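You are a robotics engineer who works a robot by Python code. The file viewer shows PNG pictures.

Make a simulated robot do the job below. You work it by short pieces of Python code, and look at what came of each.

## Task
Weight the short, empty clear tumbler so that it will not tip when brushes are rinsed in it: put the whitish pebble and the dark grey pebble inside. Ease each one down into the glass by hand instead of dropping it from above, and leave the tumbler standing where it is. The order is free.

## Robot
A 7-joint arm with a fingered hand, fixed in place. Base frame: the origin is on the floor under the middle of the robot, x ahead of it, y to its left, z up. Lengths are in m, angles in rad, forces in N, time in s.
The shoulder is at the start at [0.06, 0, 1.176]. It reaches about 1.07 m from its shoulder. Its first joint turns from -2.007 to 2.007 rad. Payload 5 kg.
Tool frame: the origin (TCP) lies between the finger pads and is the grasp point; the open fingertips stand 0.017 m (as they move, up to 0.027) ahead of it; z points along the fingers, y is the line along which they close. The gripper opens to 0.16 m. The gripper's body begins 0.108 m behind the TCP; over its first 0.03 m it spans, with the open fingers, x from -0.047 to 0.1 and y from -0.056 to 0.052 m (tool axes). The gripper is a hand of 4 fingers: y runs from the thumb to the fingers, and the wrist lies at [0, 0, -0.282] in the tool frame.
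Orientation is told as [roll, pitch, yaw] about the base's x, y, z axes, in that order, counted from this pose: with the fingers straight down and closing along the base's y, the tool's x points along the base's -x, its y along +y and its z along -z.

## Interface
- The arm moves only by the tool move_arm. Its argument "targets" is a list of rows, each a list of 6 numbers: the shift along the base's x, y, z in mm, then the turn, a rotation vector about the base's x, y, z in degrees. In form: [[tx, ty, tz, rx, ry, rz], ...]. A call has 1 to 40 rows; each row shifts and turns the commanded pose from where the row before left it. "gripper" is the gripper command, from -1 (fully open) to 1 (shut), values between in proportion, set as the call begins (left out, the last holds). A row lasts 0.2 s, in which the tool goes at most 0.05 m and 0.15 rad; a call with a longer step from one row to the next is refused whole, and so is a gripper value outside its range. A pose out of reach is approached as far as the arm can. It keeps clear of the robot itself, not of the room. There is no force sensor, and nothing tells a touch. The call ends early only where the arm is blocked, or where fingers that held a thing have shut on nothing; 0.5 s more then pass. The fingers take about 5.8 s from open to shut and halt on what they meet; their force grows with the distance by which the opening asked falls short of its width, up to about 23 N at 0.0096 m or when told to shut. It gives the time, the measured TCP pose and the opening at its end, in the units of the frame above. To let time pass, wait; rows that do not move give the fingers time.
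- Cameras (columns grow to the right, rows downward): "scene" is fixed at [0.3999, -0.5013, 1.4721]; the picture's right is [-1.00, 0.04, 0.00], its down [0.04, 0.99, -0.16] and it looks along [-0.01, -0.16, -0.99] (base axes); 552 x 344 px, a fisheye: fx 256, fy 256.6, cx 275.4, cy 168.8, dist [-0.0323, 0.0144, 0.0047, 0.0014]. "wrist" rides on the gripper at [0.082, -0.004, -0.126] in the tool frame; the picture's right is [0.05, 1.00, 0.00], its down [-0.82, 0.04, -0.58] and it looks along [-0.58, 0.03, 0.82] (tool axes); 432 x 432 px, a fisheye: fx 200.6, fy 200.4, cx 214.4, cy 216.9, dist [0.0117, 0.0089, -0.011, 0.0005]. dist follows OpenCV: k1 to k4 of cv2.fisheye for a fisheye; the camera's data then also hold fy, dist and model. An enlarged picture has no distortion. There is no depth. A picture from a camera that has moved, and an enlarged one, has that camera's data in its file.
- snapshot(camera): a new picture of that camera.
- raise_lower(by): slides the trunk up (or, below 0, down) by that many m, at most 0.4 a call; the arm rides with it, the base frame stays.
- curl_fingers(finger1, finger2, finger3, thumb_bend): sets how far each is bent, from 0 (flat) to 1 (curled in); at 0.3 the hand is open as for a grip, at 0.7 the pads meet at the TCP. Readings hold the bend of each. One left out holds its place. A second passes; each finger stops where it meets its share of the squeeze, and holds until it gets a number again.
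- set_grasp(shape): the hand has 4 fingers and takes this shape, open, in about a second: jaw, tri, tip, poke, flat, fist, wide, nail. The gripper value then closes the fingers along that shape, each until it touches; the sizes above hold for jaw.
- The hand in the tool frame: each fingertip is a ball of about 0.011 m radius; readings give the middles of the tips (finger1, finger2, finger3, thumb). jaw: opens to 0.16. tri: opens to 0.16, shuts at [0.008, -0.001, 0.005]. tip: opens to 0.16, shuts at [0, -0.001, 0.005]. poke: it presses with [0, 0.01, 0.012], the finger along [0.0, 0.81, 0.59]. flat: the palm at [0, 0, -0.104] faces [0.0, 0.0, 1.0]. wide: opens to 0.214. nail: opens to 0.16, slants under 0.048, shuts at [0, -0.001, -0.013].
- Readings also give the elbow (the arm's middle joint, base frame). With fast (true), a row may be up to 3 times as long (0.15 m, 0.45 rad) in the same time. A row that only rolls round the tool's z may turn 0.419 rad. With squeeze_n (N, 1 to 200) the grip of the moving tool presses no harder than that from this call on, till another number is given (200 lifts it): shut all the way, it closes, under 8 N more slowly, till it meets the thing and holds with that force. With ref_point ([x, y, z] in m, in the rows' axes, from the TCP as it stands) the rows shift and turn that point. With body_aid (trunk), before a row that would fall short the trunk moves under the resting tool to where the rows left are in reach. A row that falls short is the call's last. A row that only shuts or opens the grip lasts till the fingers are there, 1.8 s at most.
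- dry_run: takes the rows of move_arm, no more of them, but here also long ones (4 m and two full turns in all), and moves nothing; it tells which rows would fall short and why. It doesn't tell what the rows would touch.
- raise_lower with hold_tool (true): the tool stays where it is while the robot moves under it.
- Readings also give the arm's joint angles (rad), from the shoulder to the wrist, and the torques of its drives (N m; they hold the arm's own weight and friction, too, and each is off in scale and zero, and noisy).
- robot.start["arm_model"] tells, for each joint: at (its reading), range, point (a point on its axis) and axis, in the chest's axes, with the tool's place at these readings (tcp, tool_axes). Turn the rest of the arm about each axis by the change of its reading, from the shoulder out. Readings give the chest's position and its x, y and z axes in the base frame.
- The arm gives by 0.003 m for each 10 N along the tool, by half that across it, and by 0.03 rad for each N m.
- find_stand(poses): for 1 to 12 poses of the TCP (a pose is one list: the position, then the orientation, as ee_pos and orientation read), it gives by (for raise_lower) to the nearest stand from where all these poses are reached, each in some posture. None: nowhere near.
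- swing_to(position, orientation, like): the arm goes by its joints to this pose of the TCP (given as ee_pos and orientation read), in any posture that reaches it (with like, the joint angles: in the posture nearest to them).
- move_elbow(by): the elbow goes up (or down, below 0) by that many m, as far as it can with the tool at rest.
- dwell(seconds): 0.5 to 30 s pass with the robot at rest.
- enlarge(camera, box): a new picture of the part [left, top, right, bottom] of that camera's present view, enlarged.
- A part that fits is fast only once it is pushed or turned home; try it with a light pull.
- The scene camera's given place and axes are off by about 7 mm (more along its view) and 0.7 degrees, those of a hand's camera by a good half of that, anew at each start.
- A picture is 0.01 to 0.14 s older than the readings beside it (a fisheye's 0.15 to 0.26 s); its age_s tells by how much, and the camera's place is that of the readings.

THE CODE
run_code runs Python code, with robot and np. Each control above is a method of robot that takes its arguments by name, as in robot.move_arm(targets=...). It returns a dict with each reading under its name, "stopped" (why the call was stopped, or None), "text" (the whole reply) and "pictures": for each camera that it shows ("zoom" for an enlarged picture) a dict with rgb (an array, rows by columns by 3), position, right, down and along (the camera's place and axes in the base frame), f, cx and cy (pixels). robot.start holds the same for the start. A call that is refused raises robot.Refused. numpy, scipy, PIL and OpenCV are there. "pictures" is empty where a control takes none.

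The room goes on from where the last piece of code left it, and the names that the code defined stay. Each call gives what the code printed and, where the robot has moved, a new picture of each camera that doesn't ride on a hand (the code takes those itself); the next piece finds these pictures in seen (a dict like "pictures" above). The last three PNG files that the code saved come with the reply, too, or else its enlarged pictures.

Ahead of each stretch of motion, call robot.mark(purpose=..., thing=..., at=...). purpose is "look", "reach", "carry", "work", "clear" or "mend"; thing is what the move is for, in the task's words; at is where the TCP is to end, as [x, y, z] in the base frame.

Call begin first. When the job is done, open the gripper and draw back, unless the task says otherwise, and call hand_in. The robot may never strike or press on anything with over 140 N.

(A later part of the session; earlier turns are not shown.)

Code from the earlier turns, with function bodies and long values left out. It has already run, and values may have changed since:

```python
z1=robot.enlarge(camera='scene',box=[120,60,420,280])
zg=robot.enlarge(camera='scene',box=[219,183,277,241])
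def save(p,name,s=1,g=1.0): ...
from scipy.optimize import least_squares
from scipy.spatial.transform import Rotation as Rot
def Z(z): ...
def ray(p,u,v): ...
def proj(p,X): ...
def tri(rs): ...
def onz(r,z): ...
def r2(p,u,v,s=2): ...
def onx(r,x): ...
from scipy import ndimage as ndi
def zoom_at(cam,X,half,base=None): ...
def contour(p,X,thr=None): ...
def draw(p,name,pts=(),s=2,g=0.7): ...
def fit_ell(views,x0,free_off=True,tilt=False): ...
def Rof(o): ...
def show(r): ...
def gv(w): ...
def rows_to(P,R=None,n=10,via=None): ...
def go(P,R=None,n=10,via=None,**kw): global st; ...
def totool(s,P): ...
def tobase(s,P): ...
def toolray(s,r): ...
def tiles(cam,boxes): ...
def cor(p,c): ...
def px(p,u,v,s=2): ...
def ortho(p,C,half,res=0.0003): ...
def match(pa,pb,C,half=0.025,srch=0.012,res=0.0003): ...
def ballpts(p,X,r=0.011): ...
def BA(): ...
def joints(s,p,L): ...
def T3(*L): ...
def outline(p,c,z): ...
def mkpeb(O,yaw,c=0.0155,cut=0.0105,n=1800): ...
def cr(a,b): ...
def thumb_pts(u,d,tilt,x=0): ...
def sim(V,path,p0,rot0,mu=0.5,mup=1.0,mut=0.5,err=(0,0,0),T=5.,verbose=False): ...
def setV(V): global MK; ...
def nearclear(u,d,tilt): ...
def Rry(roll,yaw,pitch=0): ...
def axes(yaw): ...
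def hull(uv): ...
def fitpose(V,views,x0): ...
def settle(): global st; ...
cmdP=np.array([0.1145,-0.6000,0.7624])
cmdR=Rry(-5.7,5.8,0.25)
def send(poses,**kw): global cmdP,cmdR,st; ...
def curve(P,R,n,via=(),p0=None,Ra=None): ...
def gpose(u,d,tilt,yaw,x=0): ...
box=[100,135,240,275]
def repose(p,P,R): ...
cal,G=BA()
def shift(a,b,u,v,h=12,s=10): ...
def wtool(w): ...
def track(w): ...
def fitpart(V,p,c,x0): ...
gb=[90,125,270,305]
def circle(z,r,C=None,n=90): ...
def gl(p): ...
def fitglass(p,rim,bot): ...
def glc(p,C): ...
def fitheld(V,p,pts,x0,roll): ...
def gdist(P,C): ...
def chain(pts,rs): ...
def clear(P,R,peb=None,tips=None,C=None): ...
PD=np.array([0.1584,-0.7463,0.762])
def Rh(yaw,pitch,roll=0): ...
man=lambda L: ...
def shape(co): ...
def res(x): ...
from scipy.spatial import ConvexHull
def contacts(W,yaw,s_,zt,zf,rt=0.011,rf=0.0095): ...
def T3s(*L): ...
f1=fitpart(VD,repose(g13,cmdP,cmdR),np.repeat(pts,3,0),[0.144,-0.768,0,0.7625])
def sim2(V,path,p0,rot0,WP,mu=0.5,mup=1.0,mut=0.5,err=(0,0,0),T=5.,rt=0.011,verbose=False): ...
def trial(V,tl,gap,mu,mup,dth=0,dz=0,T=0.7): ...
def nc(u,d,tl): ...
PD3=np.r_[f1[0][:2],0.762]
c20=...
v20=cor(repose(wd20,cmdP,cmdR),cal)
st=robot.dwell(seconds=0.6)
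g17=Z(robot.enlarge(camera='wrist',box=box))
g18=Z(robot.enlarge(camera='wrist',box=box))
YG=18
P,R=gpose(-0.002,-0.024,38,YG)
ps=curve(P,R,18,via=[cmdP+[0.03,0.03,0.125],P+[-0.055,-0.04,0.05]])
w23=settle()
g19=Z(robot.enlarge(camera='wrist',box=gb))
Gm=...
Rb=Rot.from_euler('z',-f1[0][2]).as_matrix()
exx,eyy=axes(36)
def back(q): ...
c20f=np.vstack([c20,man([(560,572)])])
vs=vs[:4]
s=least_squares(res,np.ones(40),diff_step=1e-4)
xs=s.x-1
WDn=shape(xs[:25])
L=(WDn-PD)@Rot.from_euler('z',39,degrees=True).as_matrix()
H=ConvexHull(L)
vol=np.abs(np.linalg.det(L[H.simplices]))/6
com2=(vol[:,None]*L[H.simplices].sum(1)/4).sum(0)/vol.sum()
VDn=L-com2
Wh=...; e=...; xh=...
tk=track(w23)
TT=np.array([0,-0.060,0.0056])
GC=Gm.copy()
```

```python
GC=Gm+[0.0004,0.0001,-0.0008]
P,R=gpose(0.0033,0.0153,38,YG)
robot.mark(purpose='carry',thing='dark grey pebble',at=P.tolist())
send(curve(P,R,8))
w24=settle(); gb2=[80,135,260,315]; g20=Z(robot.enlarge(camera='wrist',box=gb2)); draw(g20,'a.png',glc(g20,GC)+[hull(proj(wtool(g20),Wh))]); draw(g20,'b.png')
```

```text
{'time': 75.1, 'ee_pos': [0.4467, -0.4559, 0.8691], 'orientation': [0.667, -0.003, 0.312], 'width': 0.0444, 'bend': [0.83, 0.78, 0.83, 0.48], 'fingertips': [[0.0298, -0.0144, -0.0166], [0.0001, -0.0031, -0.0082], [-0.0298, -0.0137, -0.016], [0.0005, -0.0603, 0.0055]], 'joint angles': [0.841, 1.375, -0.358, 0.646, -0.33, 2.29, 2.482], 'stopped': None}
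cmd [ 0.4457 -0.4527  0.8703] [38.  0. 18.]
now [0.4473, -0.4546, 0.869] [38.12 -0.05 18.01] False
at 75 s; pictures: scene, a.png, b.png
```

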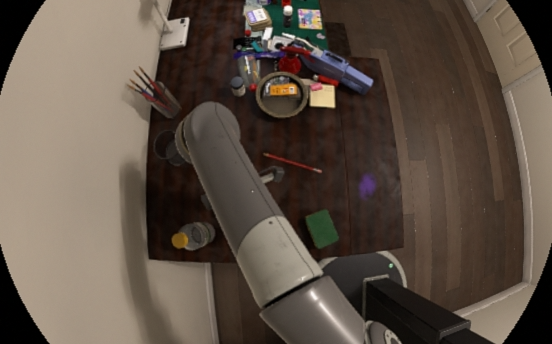

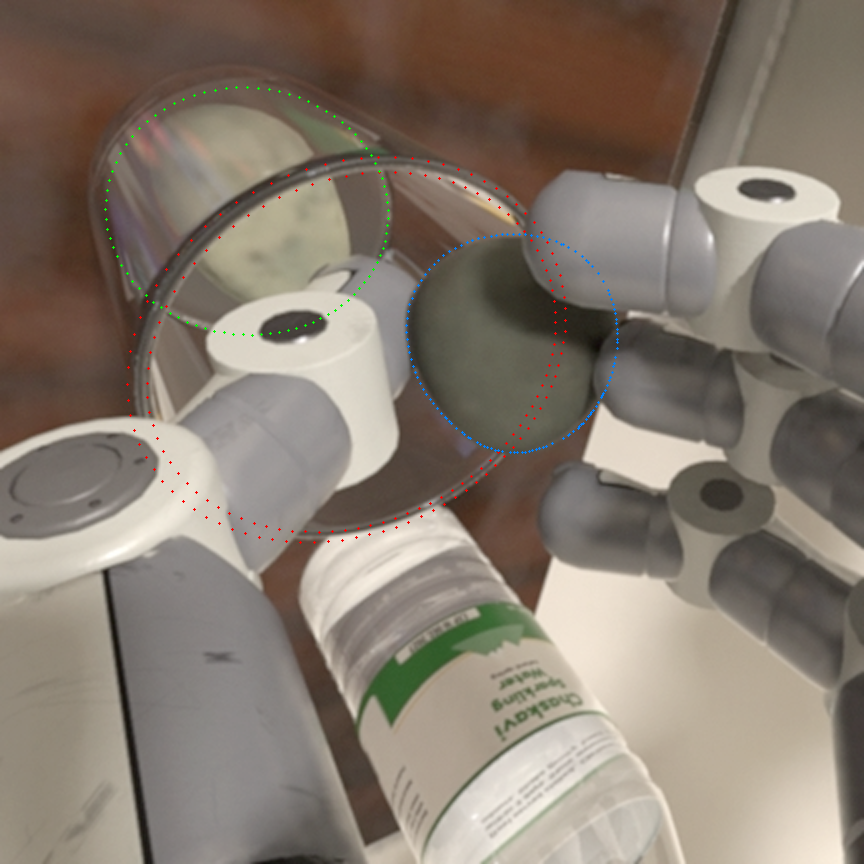

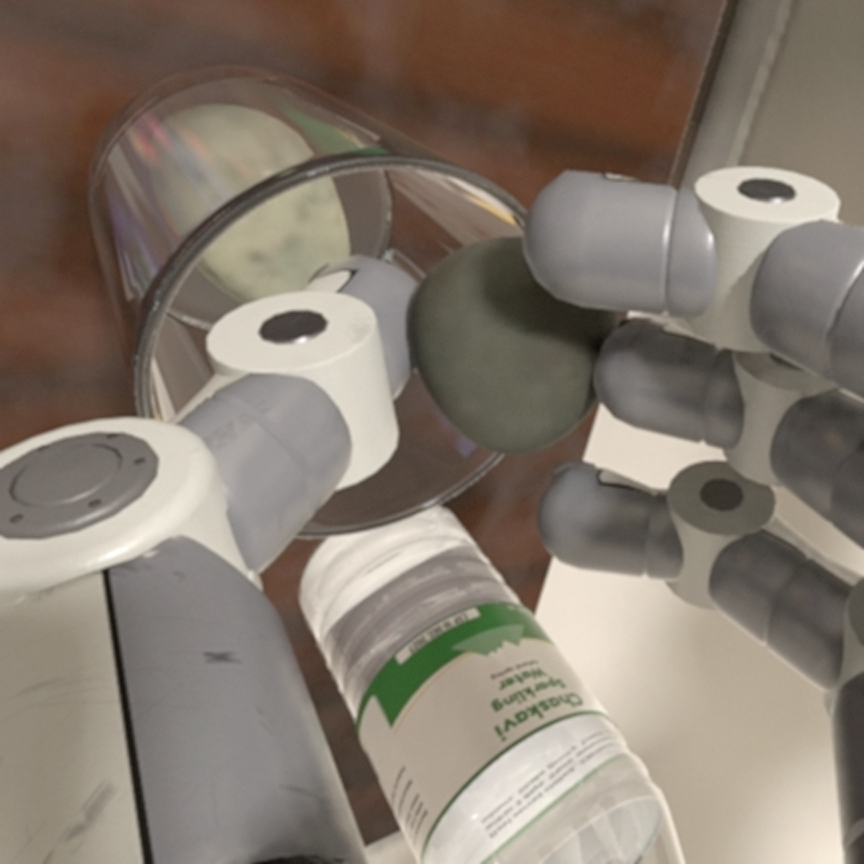

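```python
Gm,e=fitglass(g20,[(134,380),(136,410),(140,325),(160,275),(200,220),(260,178),(320,157),(380,152),(440,161),(490,183),(525,212),(500,459),(460,494),(410,521),(350,535),(300,537)],[(391,215),(383,255),(385,180),(205,330),(175,318)]); print(Gm,Gm-GC,e)
ex,ey=axes(YG); tp=cmdP+cmdR@TT-Gm; u0,d0,x0=tp@ex*0+tp@ey,-tp[2],tp@ex; print(u0,d0,x0)
Wh2=Wh+[0,0.0003,0]; print(clear(cmdP,cmdR,Wh2,st['fingertips'],Gm))
pc=cmdP+cmdR@(xh[:3]+[0,0.0003,0])-Gm; pc=np.array([pc@ex,pc@ey,pc[2]]); print(pc)
TH=np.array([[0,0],[-0.0045,0.0225],[-0.014,0.0635]])
Ry=Rot.from_euler('z',YG,degrees=True).as_matrix(); WP=np.array([[-0.014,-0.011,-0.071],[0.006,0.002,-0.071]])@Ry
setV(VDn[::2])
for du in (0,0.0015):
  path=[(u0+du,d0,38),(0.0065,0.024,30),(0.007,0.032,23),(0.006,0.039,16),(0.002,0.040,11),(-0.003,0.040,6),(-0.008,0.040,1),(-0.014,0.040,-4)]
  print([clear(*gpose(*a,YG))['thumb'] for a in path])
  for kw in (dict(mu=.25,mup=.25,mut=.3),dict(mu=.5,mup=.3),dict(mu=.42,mup=.42)):
    for sc in (1,0.87):
        print(du,sc,kw,sim2(VDn[::2]*[1,1,sc],path,pc+[-x0,du,0],51,WP,T=3.,err=(x0,0,0),rt=0.0098,verbose=(du==0 and kw['mu']==.42),**kw))
```

```text
[ 0.4596 -0.4974  0.8442] [-0.0007  0.0002  0.    ] [-0.6647 -0.5389 -0.3216  0.097   0.7879  0.8849  0.6498  0.1351 -0.269
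 -0.5166 -0.6288 -0.1594  0.4547  0.5867 -0.2291 -0.4402  0.2946  0.4045
  0.0994  0.6076  0.5863  0.0013]
0.0028957553594158637 0.01530851757936691 0.0005861638296197368
{'thumb': 0.7, 'peb': 0.9, 'c': -8.0, 'f1': 19.3, 'f2': 19.6, 'f3': 19.3}
[-0.0002  0.0224  0.0082]
[0.7, 2.8, 3.9, 5.7, 6.4, 6.2, 5.6, 3.7]
0 1 {'mu': 0.25, 'mup': 0.25, 'mut': 0.3} (0.28, array([-0.001,  0.019, -0.044]), array([-0. ,  0.4,  0. ]))
0 0.87 {'mu': 0.25, 'mup': 0.25, 'mut': 0.3} (0.36, array([-0.002,  0.019, -0.048]), array([-0. ,  0.5,  0. ]))
0 1 {'mu': 0.5, 'mup': 0.3} (0.29, array([ 0.   ,  0.019, -0.044]), array([-0.1,  0.5,  0. ]))
0 0.87 {'mu': 0.5, 'mup': 0.3} (0.31, array([ 0.003,  0.02 , -0.046]), array([0. , 0.3, 0. ]))
0.3 [0.0007 0.0244 0.0058] up [ 0.09 -0.73  0.68] Fh 0.29 tip [ 0.0006  0.0029 -0.0153] [0, 2, 5]
0.6 [0.0009 0.0232 0.0033] up [ 0.11 -0.86  0.51] Fh 0.24 tip [ 0.0006  0.0051 -0.0206] [0, 2, 5]
0.9 [ 0.0007  0.0218 -0.0012] up [ 0.1  -0.96  0.26] Fh 0.23 tip [ 0.0006  0.0068 -0.0282] [0, 2, 4, 5]
1.2 [ 0.0008  0.0212 -0.0074] up [ 0.1  -0.99  0.05] Fh 0.30 tip [ 0.0006  0.0066 -0.035 ] [0, 2, 3, 5]
1.5 [ 0.0008  0.0207 -0.0127] up [ 0.09 -1.   -0.03] Fh 0.36 tip [ 0.0006  0.0046 -0.0393] [0, 2, 3, 5]
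1.8 [ 0.0013  0.0206 -0.0192] up [ 0.09 -0.99  0.08] Fh 0.41 tip [ 0.0006  0.0007 -0.04  ] [0, 2, 5]
2.1 [ 0.001   0.0199 -0.0292] up [ 0.1  -0.99  0.11] Fh 0.46 tip [ 0.0006 -0.0039 -0.04  ] [0, 2, 5]
2.4 [ 0.0006  0.0189 -0.0438] up [ 0.12 -0.99  0.05] Fh 0.00 tip [ 0.0006 -0.0085 -0.04  ] [-1, 2, 5]
2.7 [ 0.0006  0.0189 -0.0438] up [ 0.12 -0.99  0.05] Fh 0.00 tip [ 0.0006 -0.014  -0.04  ] [-1, 2, 5]
3.0 [ 0.0006  0.0189 -0.0438] up [ 0.12 -0.99  0.05] Fh 0.00 tip [ 0.0006 -0.014  -0.04  ] [-1, 2, 5]
0 1 {'mu': 0.42, 'mup': 0.42} (0.19, array([ 0.001,  0.019, -0.044]), array([-0.,  0.,  0.]))
0.3 [0.0004 0.0256 0.0044] up [ 0.1  -0.67  0.74] Fh 0.71 tip [ 0.0006  0.0029 -0.0153] [0, 2, 4]
0.6 [0.0004 0.0243 0.0024] up [ 0.09 -0.82  0.56] Fh 0.17 tip [ 0.0006  0.0051 -0.0206] [0, 2, 4]
0.9 [ 0.0003  0.0228 -0.0047] up [ 0.09 -0.99  0.14] Fh 0.26 tip [ 0.0006  0.0068 -0.0282] [0, 2, 5]
1.2 [ 0.0004  0.021  -0.0127] up [ 0.09 -0.98 -0.19] Fh 0.35 tip [ 0.0006  0.0066 -0.035 ] [0, 3, 5]
1.5 [ 0.0001  0.0214 -0.0185] up [ 0.09 -0.99 -0.07] Fh 0.39 tip [ 0.0006  0.0046 -0.0393] [0, 2, 3, 5]
1.8 [-0.0003  0.0211 -0.0259] up [ 0.1  -0.99  0.02] Fh 0.44 tip [ 0.0006  0.0007 -0.04  ] [0, 2, 3, 5]
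2.1 [-0.0007  0.0197 -0.045 ] up [ 0.14 -0.97  0.18] Fh 0.12 tip [ 0.0006 -0.0039 -0.04  ] [-1, 2, 5]
2.4 [-0.0007  0.0198 -0.0451] up [ 0.14 -0.97  0.18] Fh 0.00 tip [ 0.0006 -0.0085 -0.04  ] [-1, 2, 5]
2.7 [-0.0007  0.0198 -0.0451] up [ 0.14 -0.97  0.18] Fh 0.00 tip [ 0.0006 -0.014  -0.04  ] [-1, 2, 5]
3.0 [-0.0007  0.0198 -0.0451] up [ 0.14 -0.97  0.18] Fh 0.00 tip [ 0.0006 -0.014  -0.04  ] [-1, 2, 5]
0 0.87 {'mu': 0.42, 'mup': 0.42} (0.3, array([-0.001,  0.02 , -0.045]), array([0. , 0.1, 0. ]))
[1.6, 2.8, 3.9, 5.7, 6.4, 6.2, 5.6, 3.7]
0.0015 1 {'mu': 0.25, 'mup': 0.25, 'mut': 0.3} (0.27, array([-0.001,  0.019, -0.044]), array([0. , 0.3, 0. ]))
0.0015 0.87 {'mu': 0.25, 'mup': 0.25, 'mut': 0.3} (0.36, array([-0.002,  0.02 , -0.05 ]), array([-0.1,  0.7,  0. ]))
0.0015 1 {'mu': 0.5, 'mup': 0.3} (0.16, array([ 0.   ,  0.019, -0.043]), array([-0. ,  0.7,  0. ]))
0.0015 0.87 {'mu': 0.5, 'mup': 0.3} (0.28, array([ 0.005,  0.02 , -0.045]), array([0.1, 0.3, 0. ]))
0.0015 1 {'mu': 0.42, 'mup': 0.42} (0.18, array([ 0.001,  0.019, -0.044]), array([0. , 0.1, 0. ]))
0.0015 0.87 {'mu': 0.42, 'mup': 0.42} (0.3, array([-0.001,  0.02 , -0.045]), array([0. , 0.1, 0. ]))
at 75 s; pictures: none, as the robot has not moved
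```

```python
GC=Gm.copy()
robot.mark(purpose='carry',thing='dark grey pebble',at=gpose(-0.014,0.040,-4,YG)[0].tolist())
st=robot.curl_fingers(finger1=0.64,finger2=0.64,finger3=0.64,thumb_bend=0.472); show(st)
w25=settle(); g21=Z(robot.enlarge(camera='wrist',box=gb2)); draw(g21,'a.png',glc(g21,GC)+[hull(proj(wtool(g21),Wh))])
```

```text
{'time': 76.5, 'ee_pos': [0.4464, -0.4562, 0.869], 'orientation': [0.667, -0.003, 0.312], 'width': 0.0525, 'bend': [0.75, 0.7, 0.75, 0.51], 'fingertips': [[0.03, 0.0018, -0.0048], [0.0004, 0.0142, 0.0007], [-0.0296, 0.0015, -0.0045], [-0.0002, -0.0572, 0.0061]], 'joint angles': [0.841, 1.375, -0.358, 0.649, -0.328, 2.286, 2.484], 'stopped': None}
now [0.4471, -0.4545, 0.869] [38.12 -0.06 17.99] False
at 78 s; pictures: scene, a.png
```

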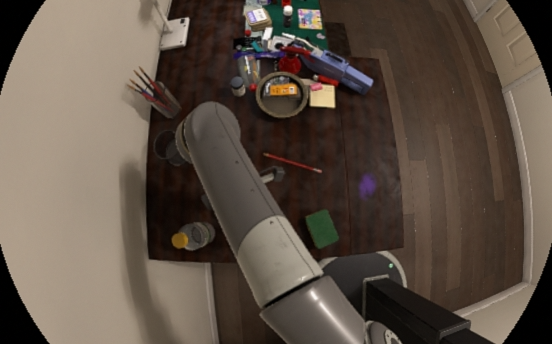

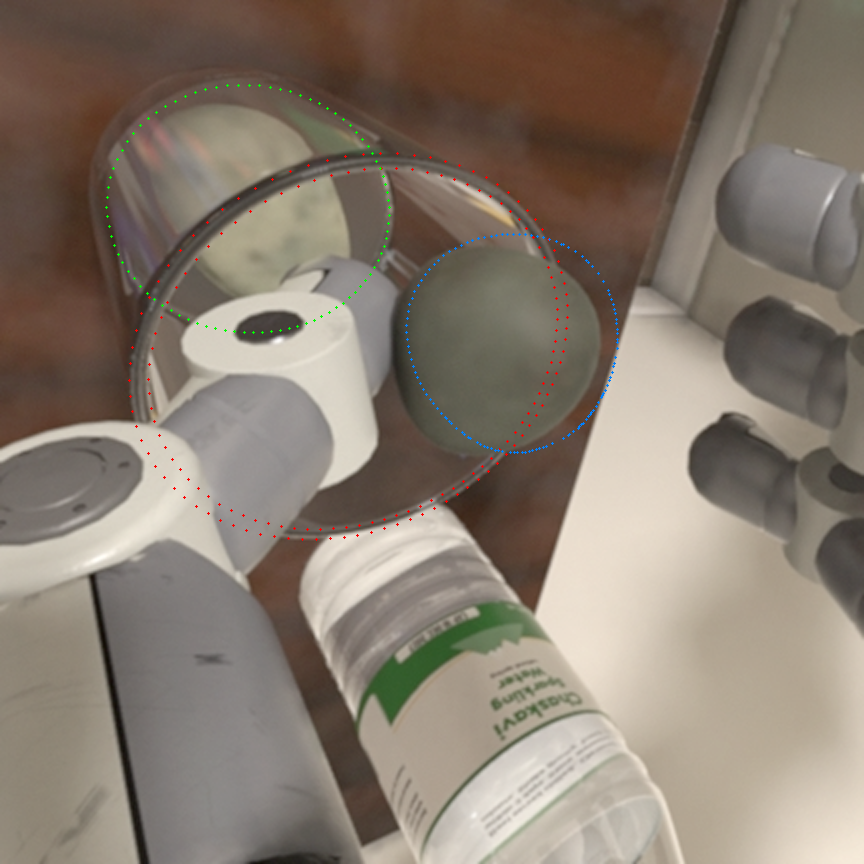

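```python
w25=settle(); tk2=track(w25); print(tk,tk2)
g22=Z(robot.enlarge(camera='wrist',box=gb2))
ta=onx(r2(wtool(g20),352,270),0.008); tb=onx(r2(wtool(g21),330,270),0.008); print(ta,tb)
TT=np.array([0,-0.060+(tb-ta)[1],0.005]); THM=chain([TT,[0,*(tk2['tdip']-[0,0.001])],[0,*tk2['tpip']]],[0.012,0.013,0.015])
TH=np.array([[0,0],[tk2['tdip'][0]-TT[1],0.0225],[tk2['tpip'][0]-TT[1],0.064]]); print(TT,TH)
tp=cmdP+cmdR@TT-GC; u0,d0,x0=tp@ey,-tp[2],tp@ex; print(u0,d0,x0)
xh2,Wh3,e=fitheld(VDn,g21,[(392,340),(400,300),(425,268),(460,250),(495,246),(540,256),(580,290),(600,345),(590,385),(555,425),(515,450),(480,457),(440,440),(405,395)],np.array([0.0,-0.034,-0.001,0]),-13); print(xh2,e)
pc=cmdP+cmdR@xh2[:3]-GC; pc=np.array([pc@ex,pc@ey,pc[2]]); print(pc)
path=[(u0,d0,38),(0.0035,0.025,33),(0.006,0.032,27),(0.0065,0.040,20.5),(0.003,0.042,15),(-0.001,0.042,10.5),(-0.005,0.042,6.5),(-0.009,0.042,2.5),(-0.014,0.041,-2)]
print([clear(*gpose(*a,YG))['thumb'] for a in path])
for kw in (dict(mu=.3,mup=.3,mut=.3),dict(mu=.5,mup=.4),dict(mu=.42,mup=.42),dict(mu=.8,mup=.5)):
    for sc in (1,0.87):
        print(sc,kw,sim2(VDn[::2]*[1,1,sc],path,pc+[-x0,0,0],50,WP,T=3.,err=(x0,0,0),rt=0.0103,verbose=(sc==1 and kw['mu']==.8),**kw))
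draw(g22,'a.png',[hull(proj(wtool(g22),Wh3))])
```

```text
now [0.447, -0.4548, 0.869] [38.07 -0.03 17.99] False
{'tpip': array([-0.074 , -0.0581]), 'tdip': array([-0.0645, -0.0157]), 'fdip': array([ 0.0172, -0.0191]), 'fpip': array([ 0.0429, -0.0518])} {'tpip': array([-0.0734, -0.0577]), 'tdip': array([-0.0647, -0.0152]), 'fdip': array([ 0.0268, -0.0225]), 'fpip': array([ 0.0255, -0.0508])}
[ 0.008  -0.0657  0.0154] [ 0.008 -0.07   0.015]
[ 0.     -0.0643  0.005 ] [[ 0.      0.    ]
 [-0.0004  0.0225]
 [-0.0091  0.064 ]]
-0.0009008430400767687 0.017513334409465342 0.0005861638296197671
[-0.0027 -0.0348  0.0007 -0.1755] [ 1.0377  0.647   0.9652  0.8037  0.3131  0.0091  0.7713 -1.1665 -0.3864
  4.153   2.0503 -1.05   -0.5055  0.5023  2.4123]
[0.0033 0.0197 0.0041]
[0.7, 1.6, 3.7, 5.4, 6.8, 7.6, 7.5, 7.1, 6.1]
1 {'mu': 0.3, 'mup': 0.3, 'mut': 0.3} (0.31, array([ 0.   ,  0.022, -0.048]), array([-0.2,  3.8,  0. ]))
0.87 {'mu': 0.3, 'mup': 0.3, 'mut': 0.3} (0.66, array([-0.004,  0.023, -0.061]), array([-0.4,  4.9,  0. ]))
1 {'mu': 0.5, 'mup': 0.4} (0.27, array([ 0.002,  0.021, -0.045]), array([-0.3,  2.8,  0. ]))
0.87 {'mu': 0.5, 'mup': 0.4} (1.86, array([ 0.001,  0.007, -0.302]), array([0.3, 9. , 0. ]))
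1 {'mu': 0.42, 'mup': 0.42} (0.27, array([ 0.002,  0.021, -0.045]), array([-0.2,  2.4,  0. ]))
0.87 {'mu': 0.42, 'mup': 0.42} (0.59, array([ 0.005,  0.028, -0.068]), array([0.3, 9.8, 0. ]))
0.3 [0.0038 0.022  0.0015] up [-0.01 -0.85  0.52] Fh 0.66 tip [ 0.0006 -0.0009 -0.0175] [0, 2, 3, 4]
0.6 [ 0.0035  0.0218 -0.0007] up [-0.03 -0.95  0.32] Fh 0.95 tip [ 0.0006  0.0022 -0.0227] [0, 2, 3, 4]
0.9 [ 0.0033  0.0218 -0.0043] up [-0.04 -1.    0.04] Fh 0.43 tip [ 0.0006  0.0053 -0.0302] [0, 3, 5]
1.2 [ 0.0034  0.0214 -0.0083] up [-0.03 -0.98 -0.22] Fh 1.30 tip [ 0.0006  0.0064 -0.0382] [0, 1, 3, 5]
1.5 [ 0.0034  0.0224 -0.0154] up [-0.05 -1.   -0.04] Fh 0.31 tip [ 0.0006  0.0036 -0.0416] [0, 3, 5]
1.8 [ 0.003   0.0219 -0.0242] up [-0.05 -1.    0.02] Fh 0.32 tip [ 0.0006 -0.0005 -0.042 ] [0, 3, 5]
2.1 [ 0.0026  0.0208 -0.0398] up [-0.04 -1.    0.03] Fh 0.34 tip [ 0.0006 -0.0046 -0.042 ] [0, 3, 5]
2.4 [ 0.0024  0.0204 -0.0447] up [-0.03 -0.99  0.1 ] Fh 0.00 tip [ 0.0006 -0.0088 -0.042 ] [-1, 2, 3, 4, 5]
2.7 [ 0.0024  0.0204 -0.0447] up [-0.03 -0.99  0.1 ] Fh 0.00 tip [ 0.0006 -0.014  -0.041 ] [-1, 2, 3, 4, 5]
3.0 [ 0.0024  0.0204 -0.0447] up [-0.03 -0.99  0.1 ] Fh 0.00 tip [ 0.0006 -0.014  -0.041 ] [-1, 2, 3, 4, 5]
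1 {'mu': 0.8, 'mup': 0.5} (0.17, array([ 0.002,  0.02 , -0.045]), array([-0.5,  2.3,  0. ]))
0.87 {'mu': 0.8, 'mup': 0.5} (0.52, array([ 0.008,  0.027, -0.059]), array([-0.4,  9.5,  0. ]))
at 80 s; pictures: a.png
```

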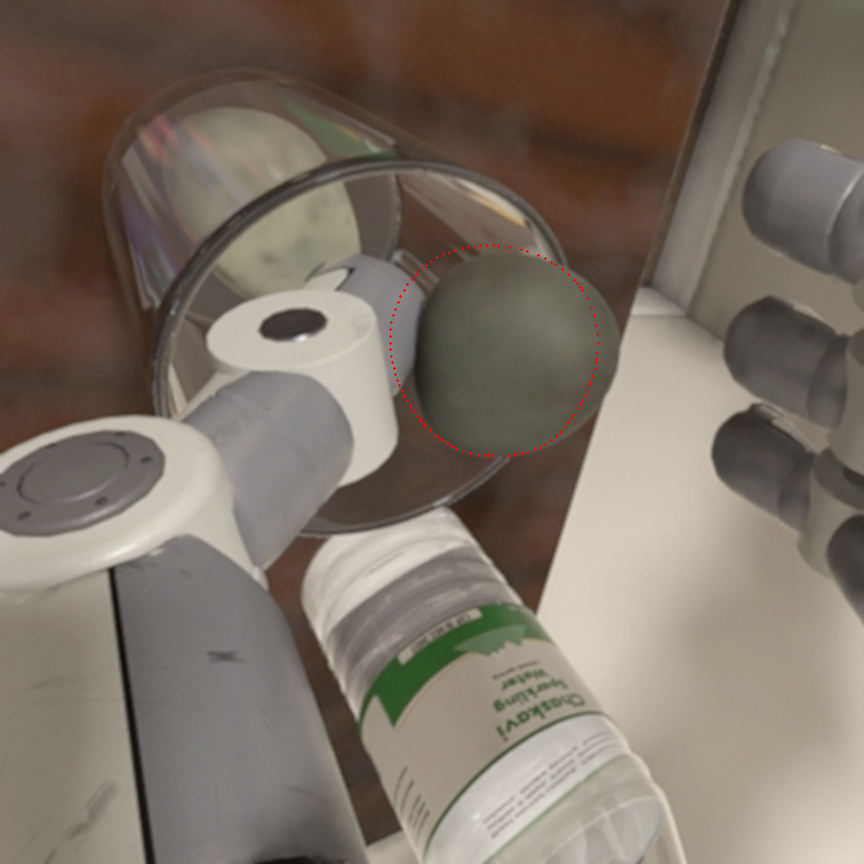

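```python
w26=settle(); tk2=track(w26); print(tk2)
g23=Z(robot.enlarge(camera='wrist',box=gb2)); print(np.abs(ndi.gaussian_filter(g23['rgb'].mean(2)-g22['rgb'].mean(2),2)).max())
Gm,e=fitglass(g22,[(151,385),(153,412),(156,330),(175,280),(215,224),(270,184),(330,163),(390,157),(450,166),(500,188),(540,220),(565,260),(508,460),(465,496),(415,522),(355,535),(305,535)],[(402,215),(396,250),(397,185),(208,330),(190,323)]); print(Gm,Gm-GC,e)
draw(g23,'a.png',glc(g23,Gm))
```

```text
now [0.447, -0.4548, 0.869] [38.07 -0.03 17.99] False
{'tpip': array([-0.0734, -0.0577]), 'tdip': array([-0.0647, -0.0152]), 'fdip': array([ 0.0268, -0.0226]), 'fpip': array([ 0.0255, -0.0509])}
19.72787112037578
[ 0.46   -0.4951  0.8442] [0.0004 0.0022 0.    ] [-0.6036 -0.4993 -0.2041  0.2667  0.9714  1.0753  0.6023  0.0379 -0.5159
 -0.8015 -0.4646 -0.1032  0.0019  0.3936  0.4999 -0.2696 -0.6302  0.7928
  0.8338  0.5704  0.7246  0.7433  0.0007]
at 80 s; pictures: a.png
```

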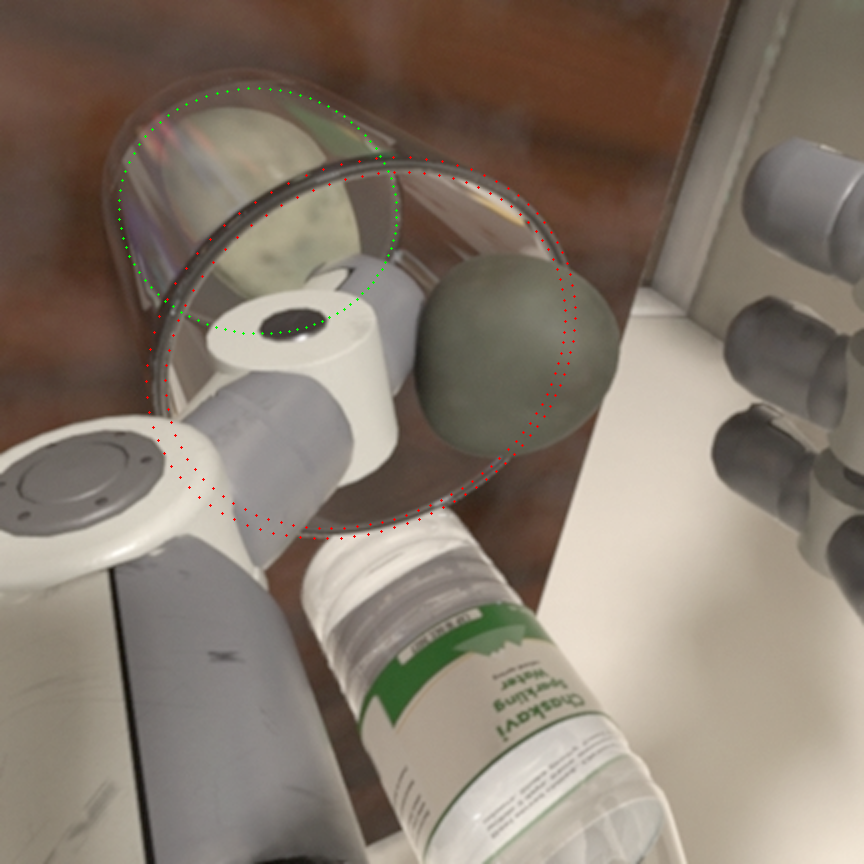

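```python
GC=Gm.copy()
TT=np.array([0,-0.0597,0.0056]); THM=chain([TT,[0,*(tk2['tdip']-[0,0.001])],[0,*tk2['tpip']]],[0.012,0.013,0.015])
TH=np.array([[0,0],[tk2['tdip'][0]-TT[1],0.0225],[tk2['tpip'][0]-TT[1],0.0635]])
tp=cmdP+cmdR@TT-GC; u0,d0,x0=tp@ey,-tp[2],tp@ex; print(u0,d0,x0)
pc=cmdP+cmdR@np.array([-0.002,-0.0305,0.0005])-GC; pc=np.array([pc@ex,pc@ey,pc[2]]); print(pc)
paths={'a':[(u0,d0,38),(0.0035,0.024,29),(0.005,0.032,22),(0.005,0.040,16),(0.002,0.043,11),(-0.002,0.043,7),(-0.006,0.043,3),(-0.010,0.043,-1),(-0.014,0.042,-5)],
'b':[(u0,d0,38),(0.0025,0.024,28),(0.0035,0.032,20),(0.003,0.040,14),(0.001,0.043,10),(-0.002,0.043,7),(-0.006,0.043,3),(-0.010,0.043,-1),(-0.014,0.042,-5)]}
for nm,path in paths.items():
  print([clear(*gpose(*a,YG))['thumb'] for a in path])
  for kw in (dict(mu=.3,mup=.3,mut=.3),dict(mu=.42,mup=.42,mut=.35),dict(mu=.8,mup=.5,mut=.35)):
    for sc in (1,0.87):
        print(nm,sc,kw,sim2(VDn[::2]*[1,1,sc],path,pc+[-x0,0,0],50,WP,T=3.,err=(x0,0,0),rt=0.0103,**kw))
```

```text
0.0011049909174053122 0.015128272685967725 -0.00044653206510849864
[0.0016 0.021  0.0069]
[-0.4, 1.2, 3.1, 4.3, 5.1, 5.1, 4.9, 4.5, 3.9]
a 1 {'mu': 0.3, 'mup': 0.3, 'mut': 0.3} (0.13, array([ 0.003,  0.02 , -0.044]), array([0.1, 1. , 0. ]))
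a 0.87 {'mu': 0.3, 'mup': 0.3, 'mut': 0.3} (0.29, array([ 0.002,  0.022, -0.051]), array([-0.1,  3.3,  0. ]))
a 1 {'mu': 0.42, 'mup': 0.42, 'mut': 0.35} (0.13, array([ 0.003,  0.019, -0.043]), array([0. , 0.1, 0. ]))
a 0.87 {'mu': 0.42, 'mup': 0.42, 'mut': 0.35} (0.21, array([ 0.009,  0.02 , -0.047]), array([0.1, 2.9, 0. ]))
a 1 {'mu': 0.8, 'mup': 0.5, 'mut': 0.35} (0.13, array([ 0.003,  0.019, -0.043]), array([0. , 0.4, 0. ]))
a 0.87 {'mu': 0.8, 'mup': 0.5, 'mut': 0.35} (0.3, array([ 0.009,  0.023, -0.051]), array([-0.4,  5.6,  0. ]))
[-0.4, 1.3, 3.6, 4.4, 5.1, 5.1, 4.9, 4.5, 3.9]
b 1 {'mu': 0.3, 'mup': 0.3, 'mut': 0.3} (0.19, array([ 0.001,  0.019, -0.043]), array([0. , 0.3, 0. ]))
b 0.87 {'mu': 0.3, 'mup': 0.3, 'mut': 0.3} (0.32, array([-0.   ,  0.022, -0.053]), array([-0.2,  3. ,  0. ]))
b 1 {'mu': 0.42, 'mup': 0.42, 'mut': 0.35} (0.13, array([ 0.003,  0.019, -0.043]), array([0. , 0.1, 0. ]))
b 0.87 {'mu': 0.42, 'mup': 0.42, 'mut': 0.35} (0.19, array([ 0.01 ,  0.019, -0.046]), array([0.1, 1.7, 0. ]))
b 1 {'mu': 0.8, 'mup': 0.5, 'mut': 0.35} (0.21, array([ 0.004,  0.019, -0.043]), array([-0.1,  1.2,  0. ]))
b 0.87 {'mu': 0.8, 'mup': 0.5, 'mut': 0.35} (0.21, array([ 0.009,  0.021, -0.047]), array([-0.2,  3.6,  0. ]))
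at 80 s; pictures: none, as the robot has not moved
```

```python
from scipy.interpolate import PchipInterpolator
path=np.array([(u0,d0,38),(0.003,0.024,28.5),(0.0043,0.032,21),(0.004,0.040,15),(0.0015,0.044,10)])
f=PchipInterpolator(np.linspace(0,1,len(path)),path); t=np.linspace(0,1,13)[1:]; s_=0.6*t+0.4*(3*t**2-2*t**3)
ps=[gpose(*f(a),YG,x=x0*(1-a)+0.0005*a) for a in s_]
print([clear(*p,None,[[.03,.022,.007],[0,.022,.007],[-.03,.022,.007]]) for p in ps[::3]+ps[-1:]])
send(ps)
w27=settle(); g24=Z(robot.enlarge(camera='wrist',box=gb2)); draw(g24,'a.png',glc(g24,GC))
```

```text
[{'thumb': -0.2, 'f1': 35.4, 'f2': 30.7, 'f3': 35.2}, {'thumb': 1.7, 'f1': 33.2, 'f2': 27.7, 'f3': 33.1}, {'thumb': 3.7, 'f1': 37.2, 'f2': 31.9, 'f3': 37.3}, {'thumb': 5.0, 'f1': 39.0, 'f2': 33.9, 'f3': 39.3}, {'thumb': 5.1, 'f1': 38.3, 'f2': 33.2, 'f3': 38.7}]
{'time': 83.2, 'ee_pos': [0.4445, -0.4405, 0.8169], 'orientation': [0.179, 0.001, 0.311], 'width': 0.0736, 'bend': [0.64, 0.65, 0.64, 0.48], 'fingertips': [[0.0294, 0.0219, 0.0059], [-0.0002, 0.0223, 0.0025], [-0.0303, 0.0224, 0.0069], [-0.0003, -0.0598, 0.0063]], 'joint angles': [0.553, 1.042, -0.504, 1.454, 0.297, 1.155, 2.808], 'stopped': None}
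cmd [ 0.4421 -0.4385  0.8161] [10.  0. 18.]
now [0.4435, -0.4414, 0.8152] [10.17  0.07 17.95] False
at 83 s; pictures: scene, a.png
```

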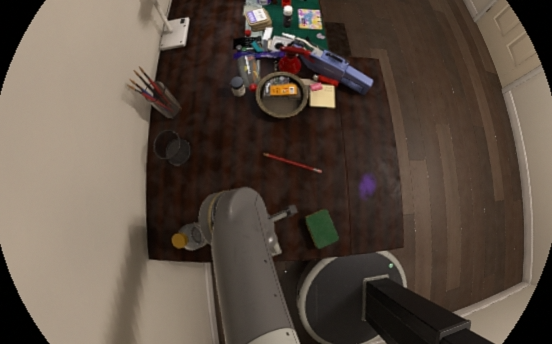

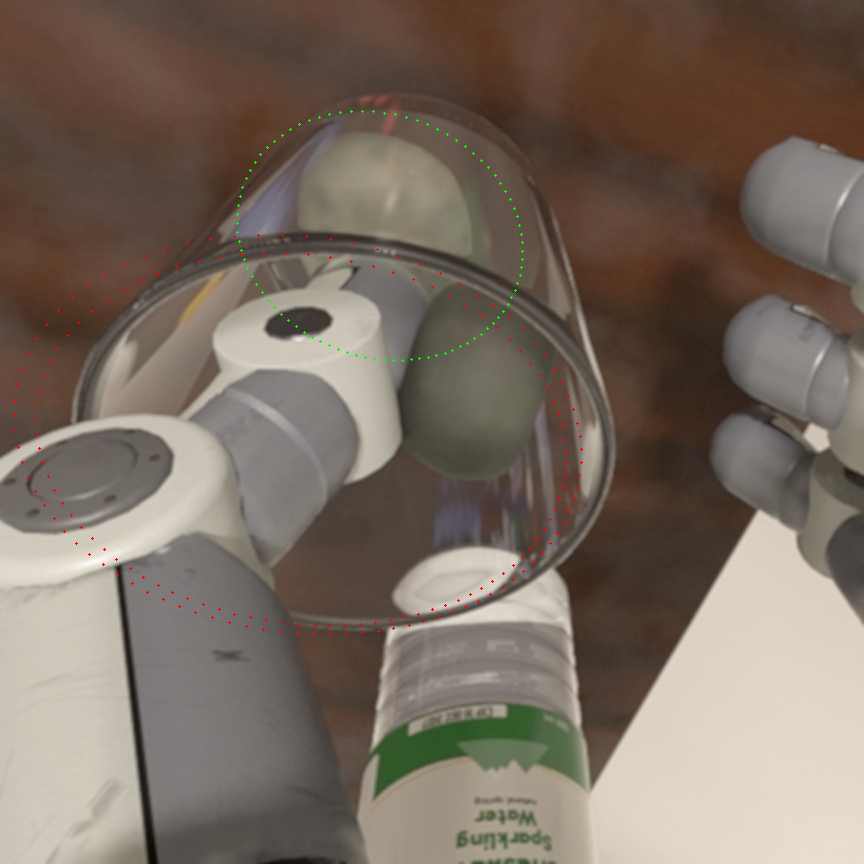

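```python
w27=settle(); g24=Z(robot.enlarge(camera='wrist',box=gb2))
Gm,e=fitglass(g24,[(72,415),(85,360),(130,302),(200,255),(300,233),(400,241),(480,268),(550,315),(595,370),(616,440),(606,505),(560,565),(490,605),(420,626),(350,632),(295,626)],[(265,260),(285,290)]); print(Gm,Gm-GC,e)
offs=np.array([0.444,-0.441,0.816])-cmdP; print('true glass',Gm+offs,'shift',(Gm+offs-G[:3])@ex,(Gm+offs-G[:3])@ey)
tk2=track(w27); print(tk2)
tp=cmdP+cmdR@TT-Gm; u0,d0,x0=tp@ey,-tp[2],tp@ex; print(u0,d0,x0,clear(cmdP,cmdR,C=Gm))
for xx in (0,-0.004):
    pc=cmdP+cmdR@onx(r2(wtool(g24),477,380),xx)-Gm; print(pc@ex,pc@ey,pc[2])
draw(g24,'a.png',glc(g24,Gm)+[proj(cor(repose(g24,cmdP,cmdR),cal),circle(Gm[2]-0.092,0.034,Gm))])
```

```text
now [0.4435, -0.4414, 0.8152] [10.17  0.07 17.95] False
[ 0.4585 -0.4891  0.8439] [-0.0015  0.006  -0.0003] [-0.5994 -0.5484 -0.493   0.2424  0.4838  0.4301  0.3193  0.0321 -0.109
 -0.2513  0.0553 -0.0788 -0.5544 -0.0145  0.5336  0.4495  0.8709  0.3114
 -0.0436]
true glass [ 0.4604 -0.4915  0.8438] shift -0.0004971043890087594 0.006667325637050555
{'tpip': array([-0.0726, -0.0571]), 'tdip': array([-0.0639, -0.0145]), 'fdip': array([ 0.0059, -0.0111]), 'fpip': array([ 0.0255, -0.051 ])}
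-0.004688709122728157 0.04370919458147471 1.9891070400531792e-05 {'thumb': -0.4}
1.9891070400530416e-05 0.01640856387762058 -0.023343046875234807
0.004019891070400518 0.01593268065819981 -0.02911543226397273
at 83 s; pictures: a.png
```

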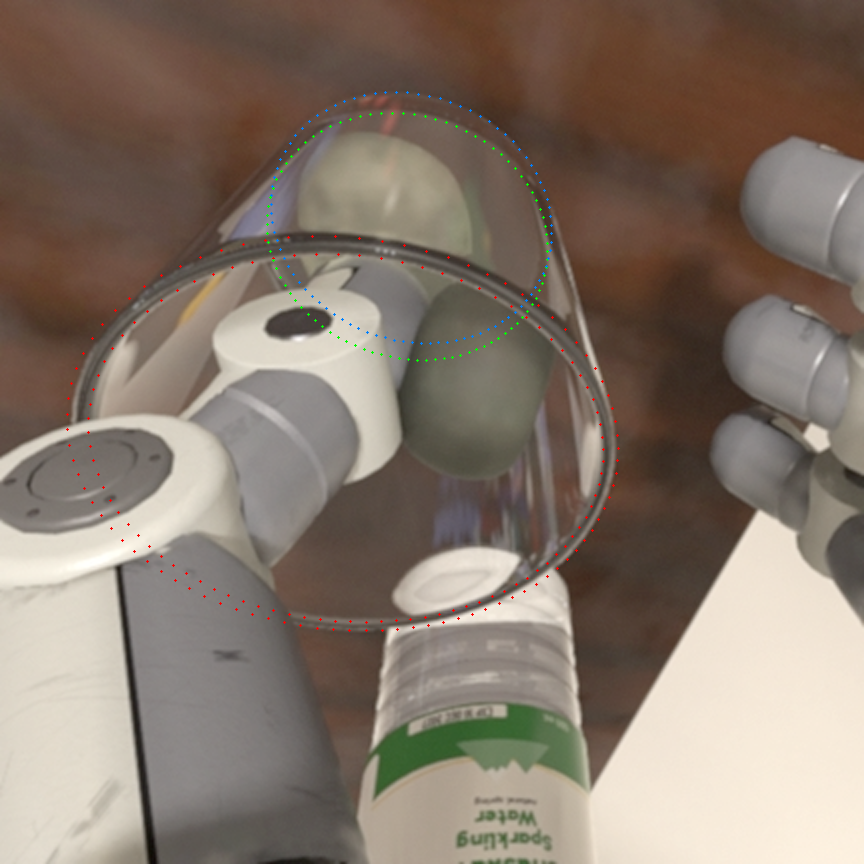

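```python
GC=Gm.copy()
path=np.array([(u0,d0,10),(-0.008,0.0445,6),(-0.0115,0.045,2),(-0.0155,0.0445,-2.5),(-0.0205,0.043,-8)])
f=PchipInterpolator(np.linspace(0,1,len(path)),path); t=np.linspace(0,1,12)[1:]; s_=0.7*t+0.3*(3*t**2-2*t**3)
ps=[gpose(*f(a),YG) for a in s_]
print([clear(*p,None,[[.03,.022,.007],[0,.022,.007],[-.03,.022,.007]]) for p in ps[::2]])
robot.mark(purpose='carry',thing='dark grey pebble',at=ps[-1][0].tolist())
send(ps)
w28=settle(); g25=Z(robot.enlarge(camera='wrist',box=gb2)); draw(g25,'a.png',glc(g25,GC)+[proj(cor(repose(g25,cmdP,cmdR),cal),circle(GC[2]-0.092,0.034,GC))])
```

```text
[{'thumb': -0.3, 'f1': 32.2, 'f2': 26.4, 'f3': 32.2}, {'thumb': -0.1, 'f1': 30.7, 'f2': 24.8, 'f3': 30.7}, {'thumb': -0.1, 'f1': 28.7, 'f2': 22.6, 'f3': 28.7}, {'thumb': -0.0, 'f1': 26.1, 'f2': 19.7, 'f3': 26.1}, {'thumb': -0.1, 'f1': 23.0, 'f2': 16.3, 'f3': 23.0}, {'thumb': -0.3, 'f1': 19.7, 'f2': 12.7, 'f3': 19.7}]
{'time': 85.8, 'ee_pos': [0.4469, -0.452, 0.799], 'orientation': [-0.14, -0.003, 0.312], 'width': 0.0719, 'bend': [0.64, 0.64, 0.64, 0.47], 'fingertips': [[0.0294, 0.0219, 0.0059], [0.0002, 0.0227, 0.0059], [-0.0303, 0.0224, 0.0069], [0.0001, -0.0587, 0.0036]], 'joint angles': [0.379, 0.99, -0.606, 1.726, 0.71, 0.654, 2.756], 'stopped': None}
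cmd [ 0.4463 -0.4516  0.7982] [-8.  0. 18.]
now [0.4468, -0.4522, 0.8003] [-8.07 -0.03 17.94] False
at 86 s; pictures: scene, a.png
```

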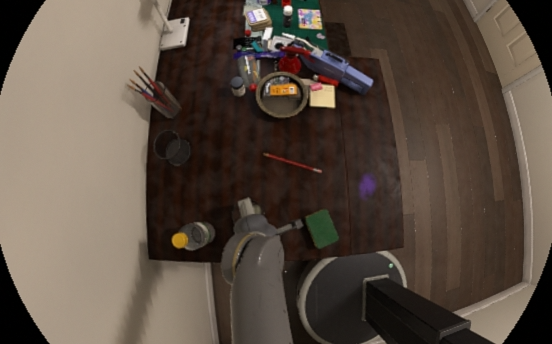

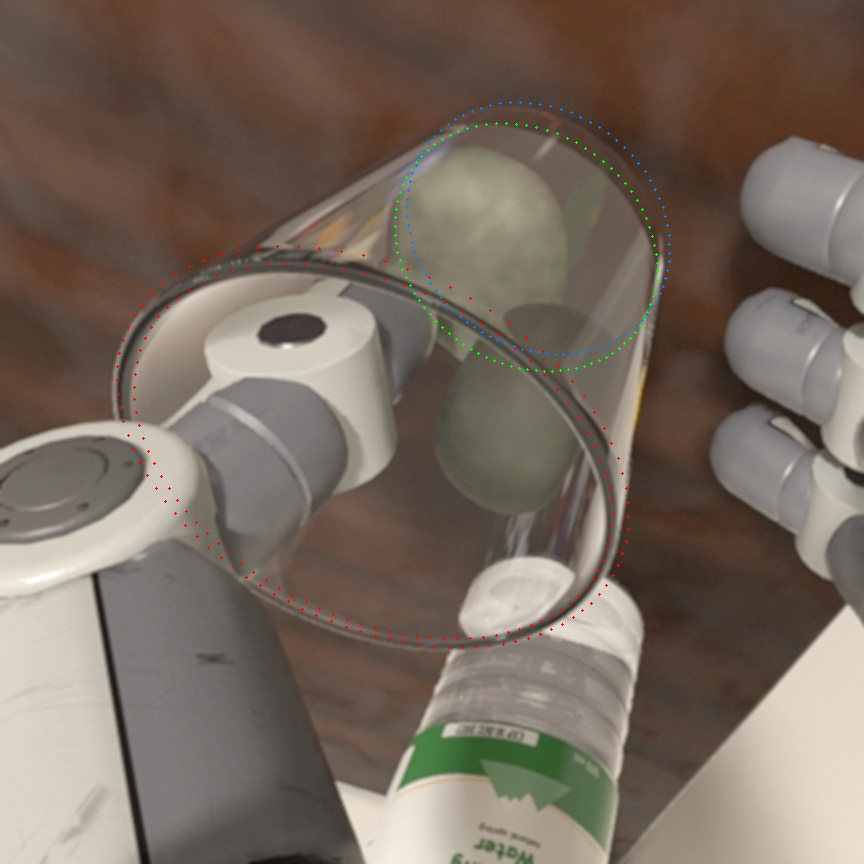

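```python
Pend=np.array([0.24,-0.47,0.99])
robot.mark(purpose='clear',thing='dark grey pebble',at=Pend.tolist())
P,R=gpose(-0.015,-0.035,-8,YG)
ps=curve(P,R,7,via=[gpose(-0.017,0.02,-8,YG)[0]]); print([clear(*p)['thumb'] for p in ps])
send(ps)
g26=Z(robot.enlarge(camera='wrist',box=[130,100,270,240]))
send(curve(Pend,Rry(0,15),13,via=[cmdP+[-0.02,0,0.08]]),gripper=-1)
sg2=Z(robot.enlarge(camera='scene',box=[219,183,277,241])); sa=Z(robot.enlarge(camera='scene',box=[120,60,420,280]))
w29=settle(); wg29=zoom_at('wrist',np.array([0.461,-0.493,0.795]),40,w29)
save({'rgb':np.hstack([Z(zg)['rgb'],sg2['rgb']])},'a.png',1.5,0.7); save({'rgb':np.hstack([Z(z1)['rgb'],sa['rgb']])},'b.png',1.5,0.7); save({'rgb':np.hstack([g26['rgb'],wg29['rgb'][::-1,::-1]])},'c.png',1.7,0.7)
```

```text
[0.7, 2.5, 4.9, 7.9, 12.7, 22.4, 30.0]
{'time': 87.6, 'ee_pos': [0.4453, -0.4471, 0.875], 'orientation': [-0.14, -0.003, 0.312], 'width': 0.0719, 'bend': [0.64, 0.64, 0.64, 0.47], 'fingertips': [[0.0294, 0.0219, 0.0059], [0.0002, 0.0227, 0.0059], [-0.0303, 0.0224, 0.0069], [0.0001, -0.0587, 0.0036]], 'joint angles': [0.293, 0.862, -0.717, 1.772, 0.592, 0.78, 2.782], 'stopped': None}
cmd [ 0.4446 -0.4464  0.8762] [-8.  0. 18.]
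{'time': 90.7, 'ee_pos': [0.2416, -0.4707, 0.9881], 'orientation': [-0.003, -0.004, 0.263], 'width': 0.1595, 'bend': [0.02, 0.3, 0.01, 0.3], 'fingertips': [[0.0294, 0.1246, -0.0149], [-0.0004, 0.0906, 0.0061], [-0.0302, 0.124, -0.0152], [0.0, -0.0927, 0.0041]], 'joint angles': [0.51, 0.576, -0.871, 1.918, 0.278, 1.061, 2.503], 'stopped': None}
cmd [ 0.24 -0.47  0.99] [ 0.  0. 15.]
now [0.242, -0.4713, 0.9891] [-0.33  0.02 15.32] False
at 91 s; pictures: scene, a.png, b.png, c.png
```

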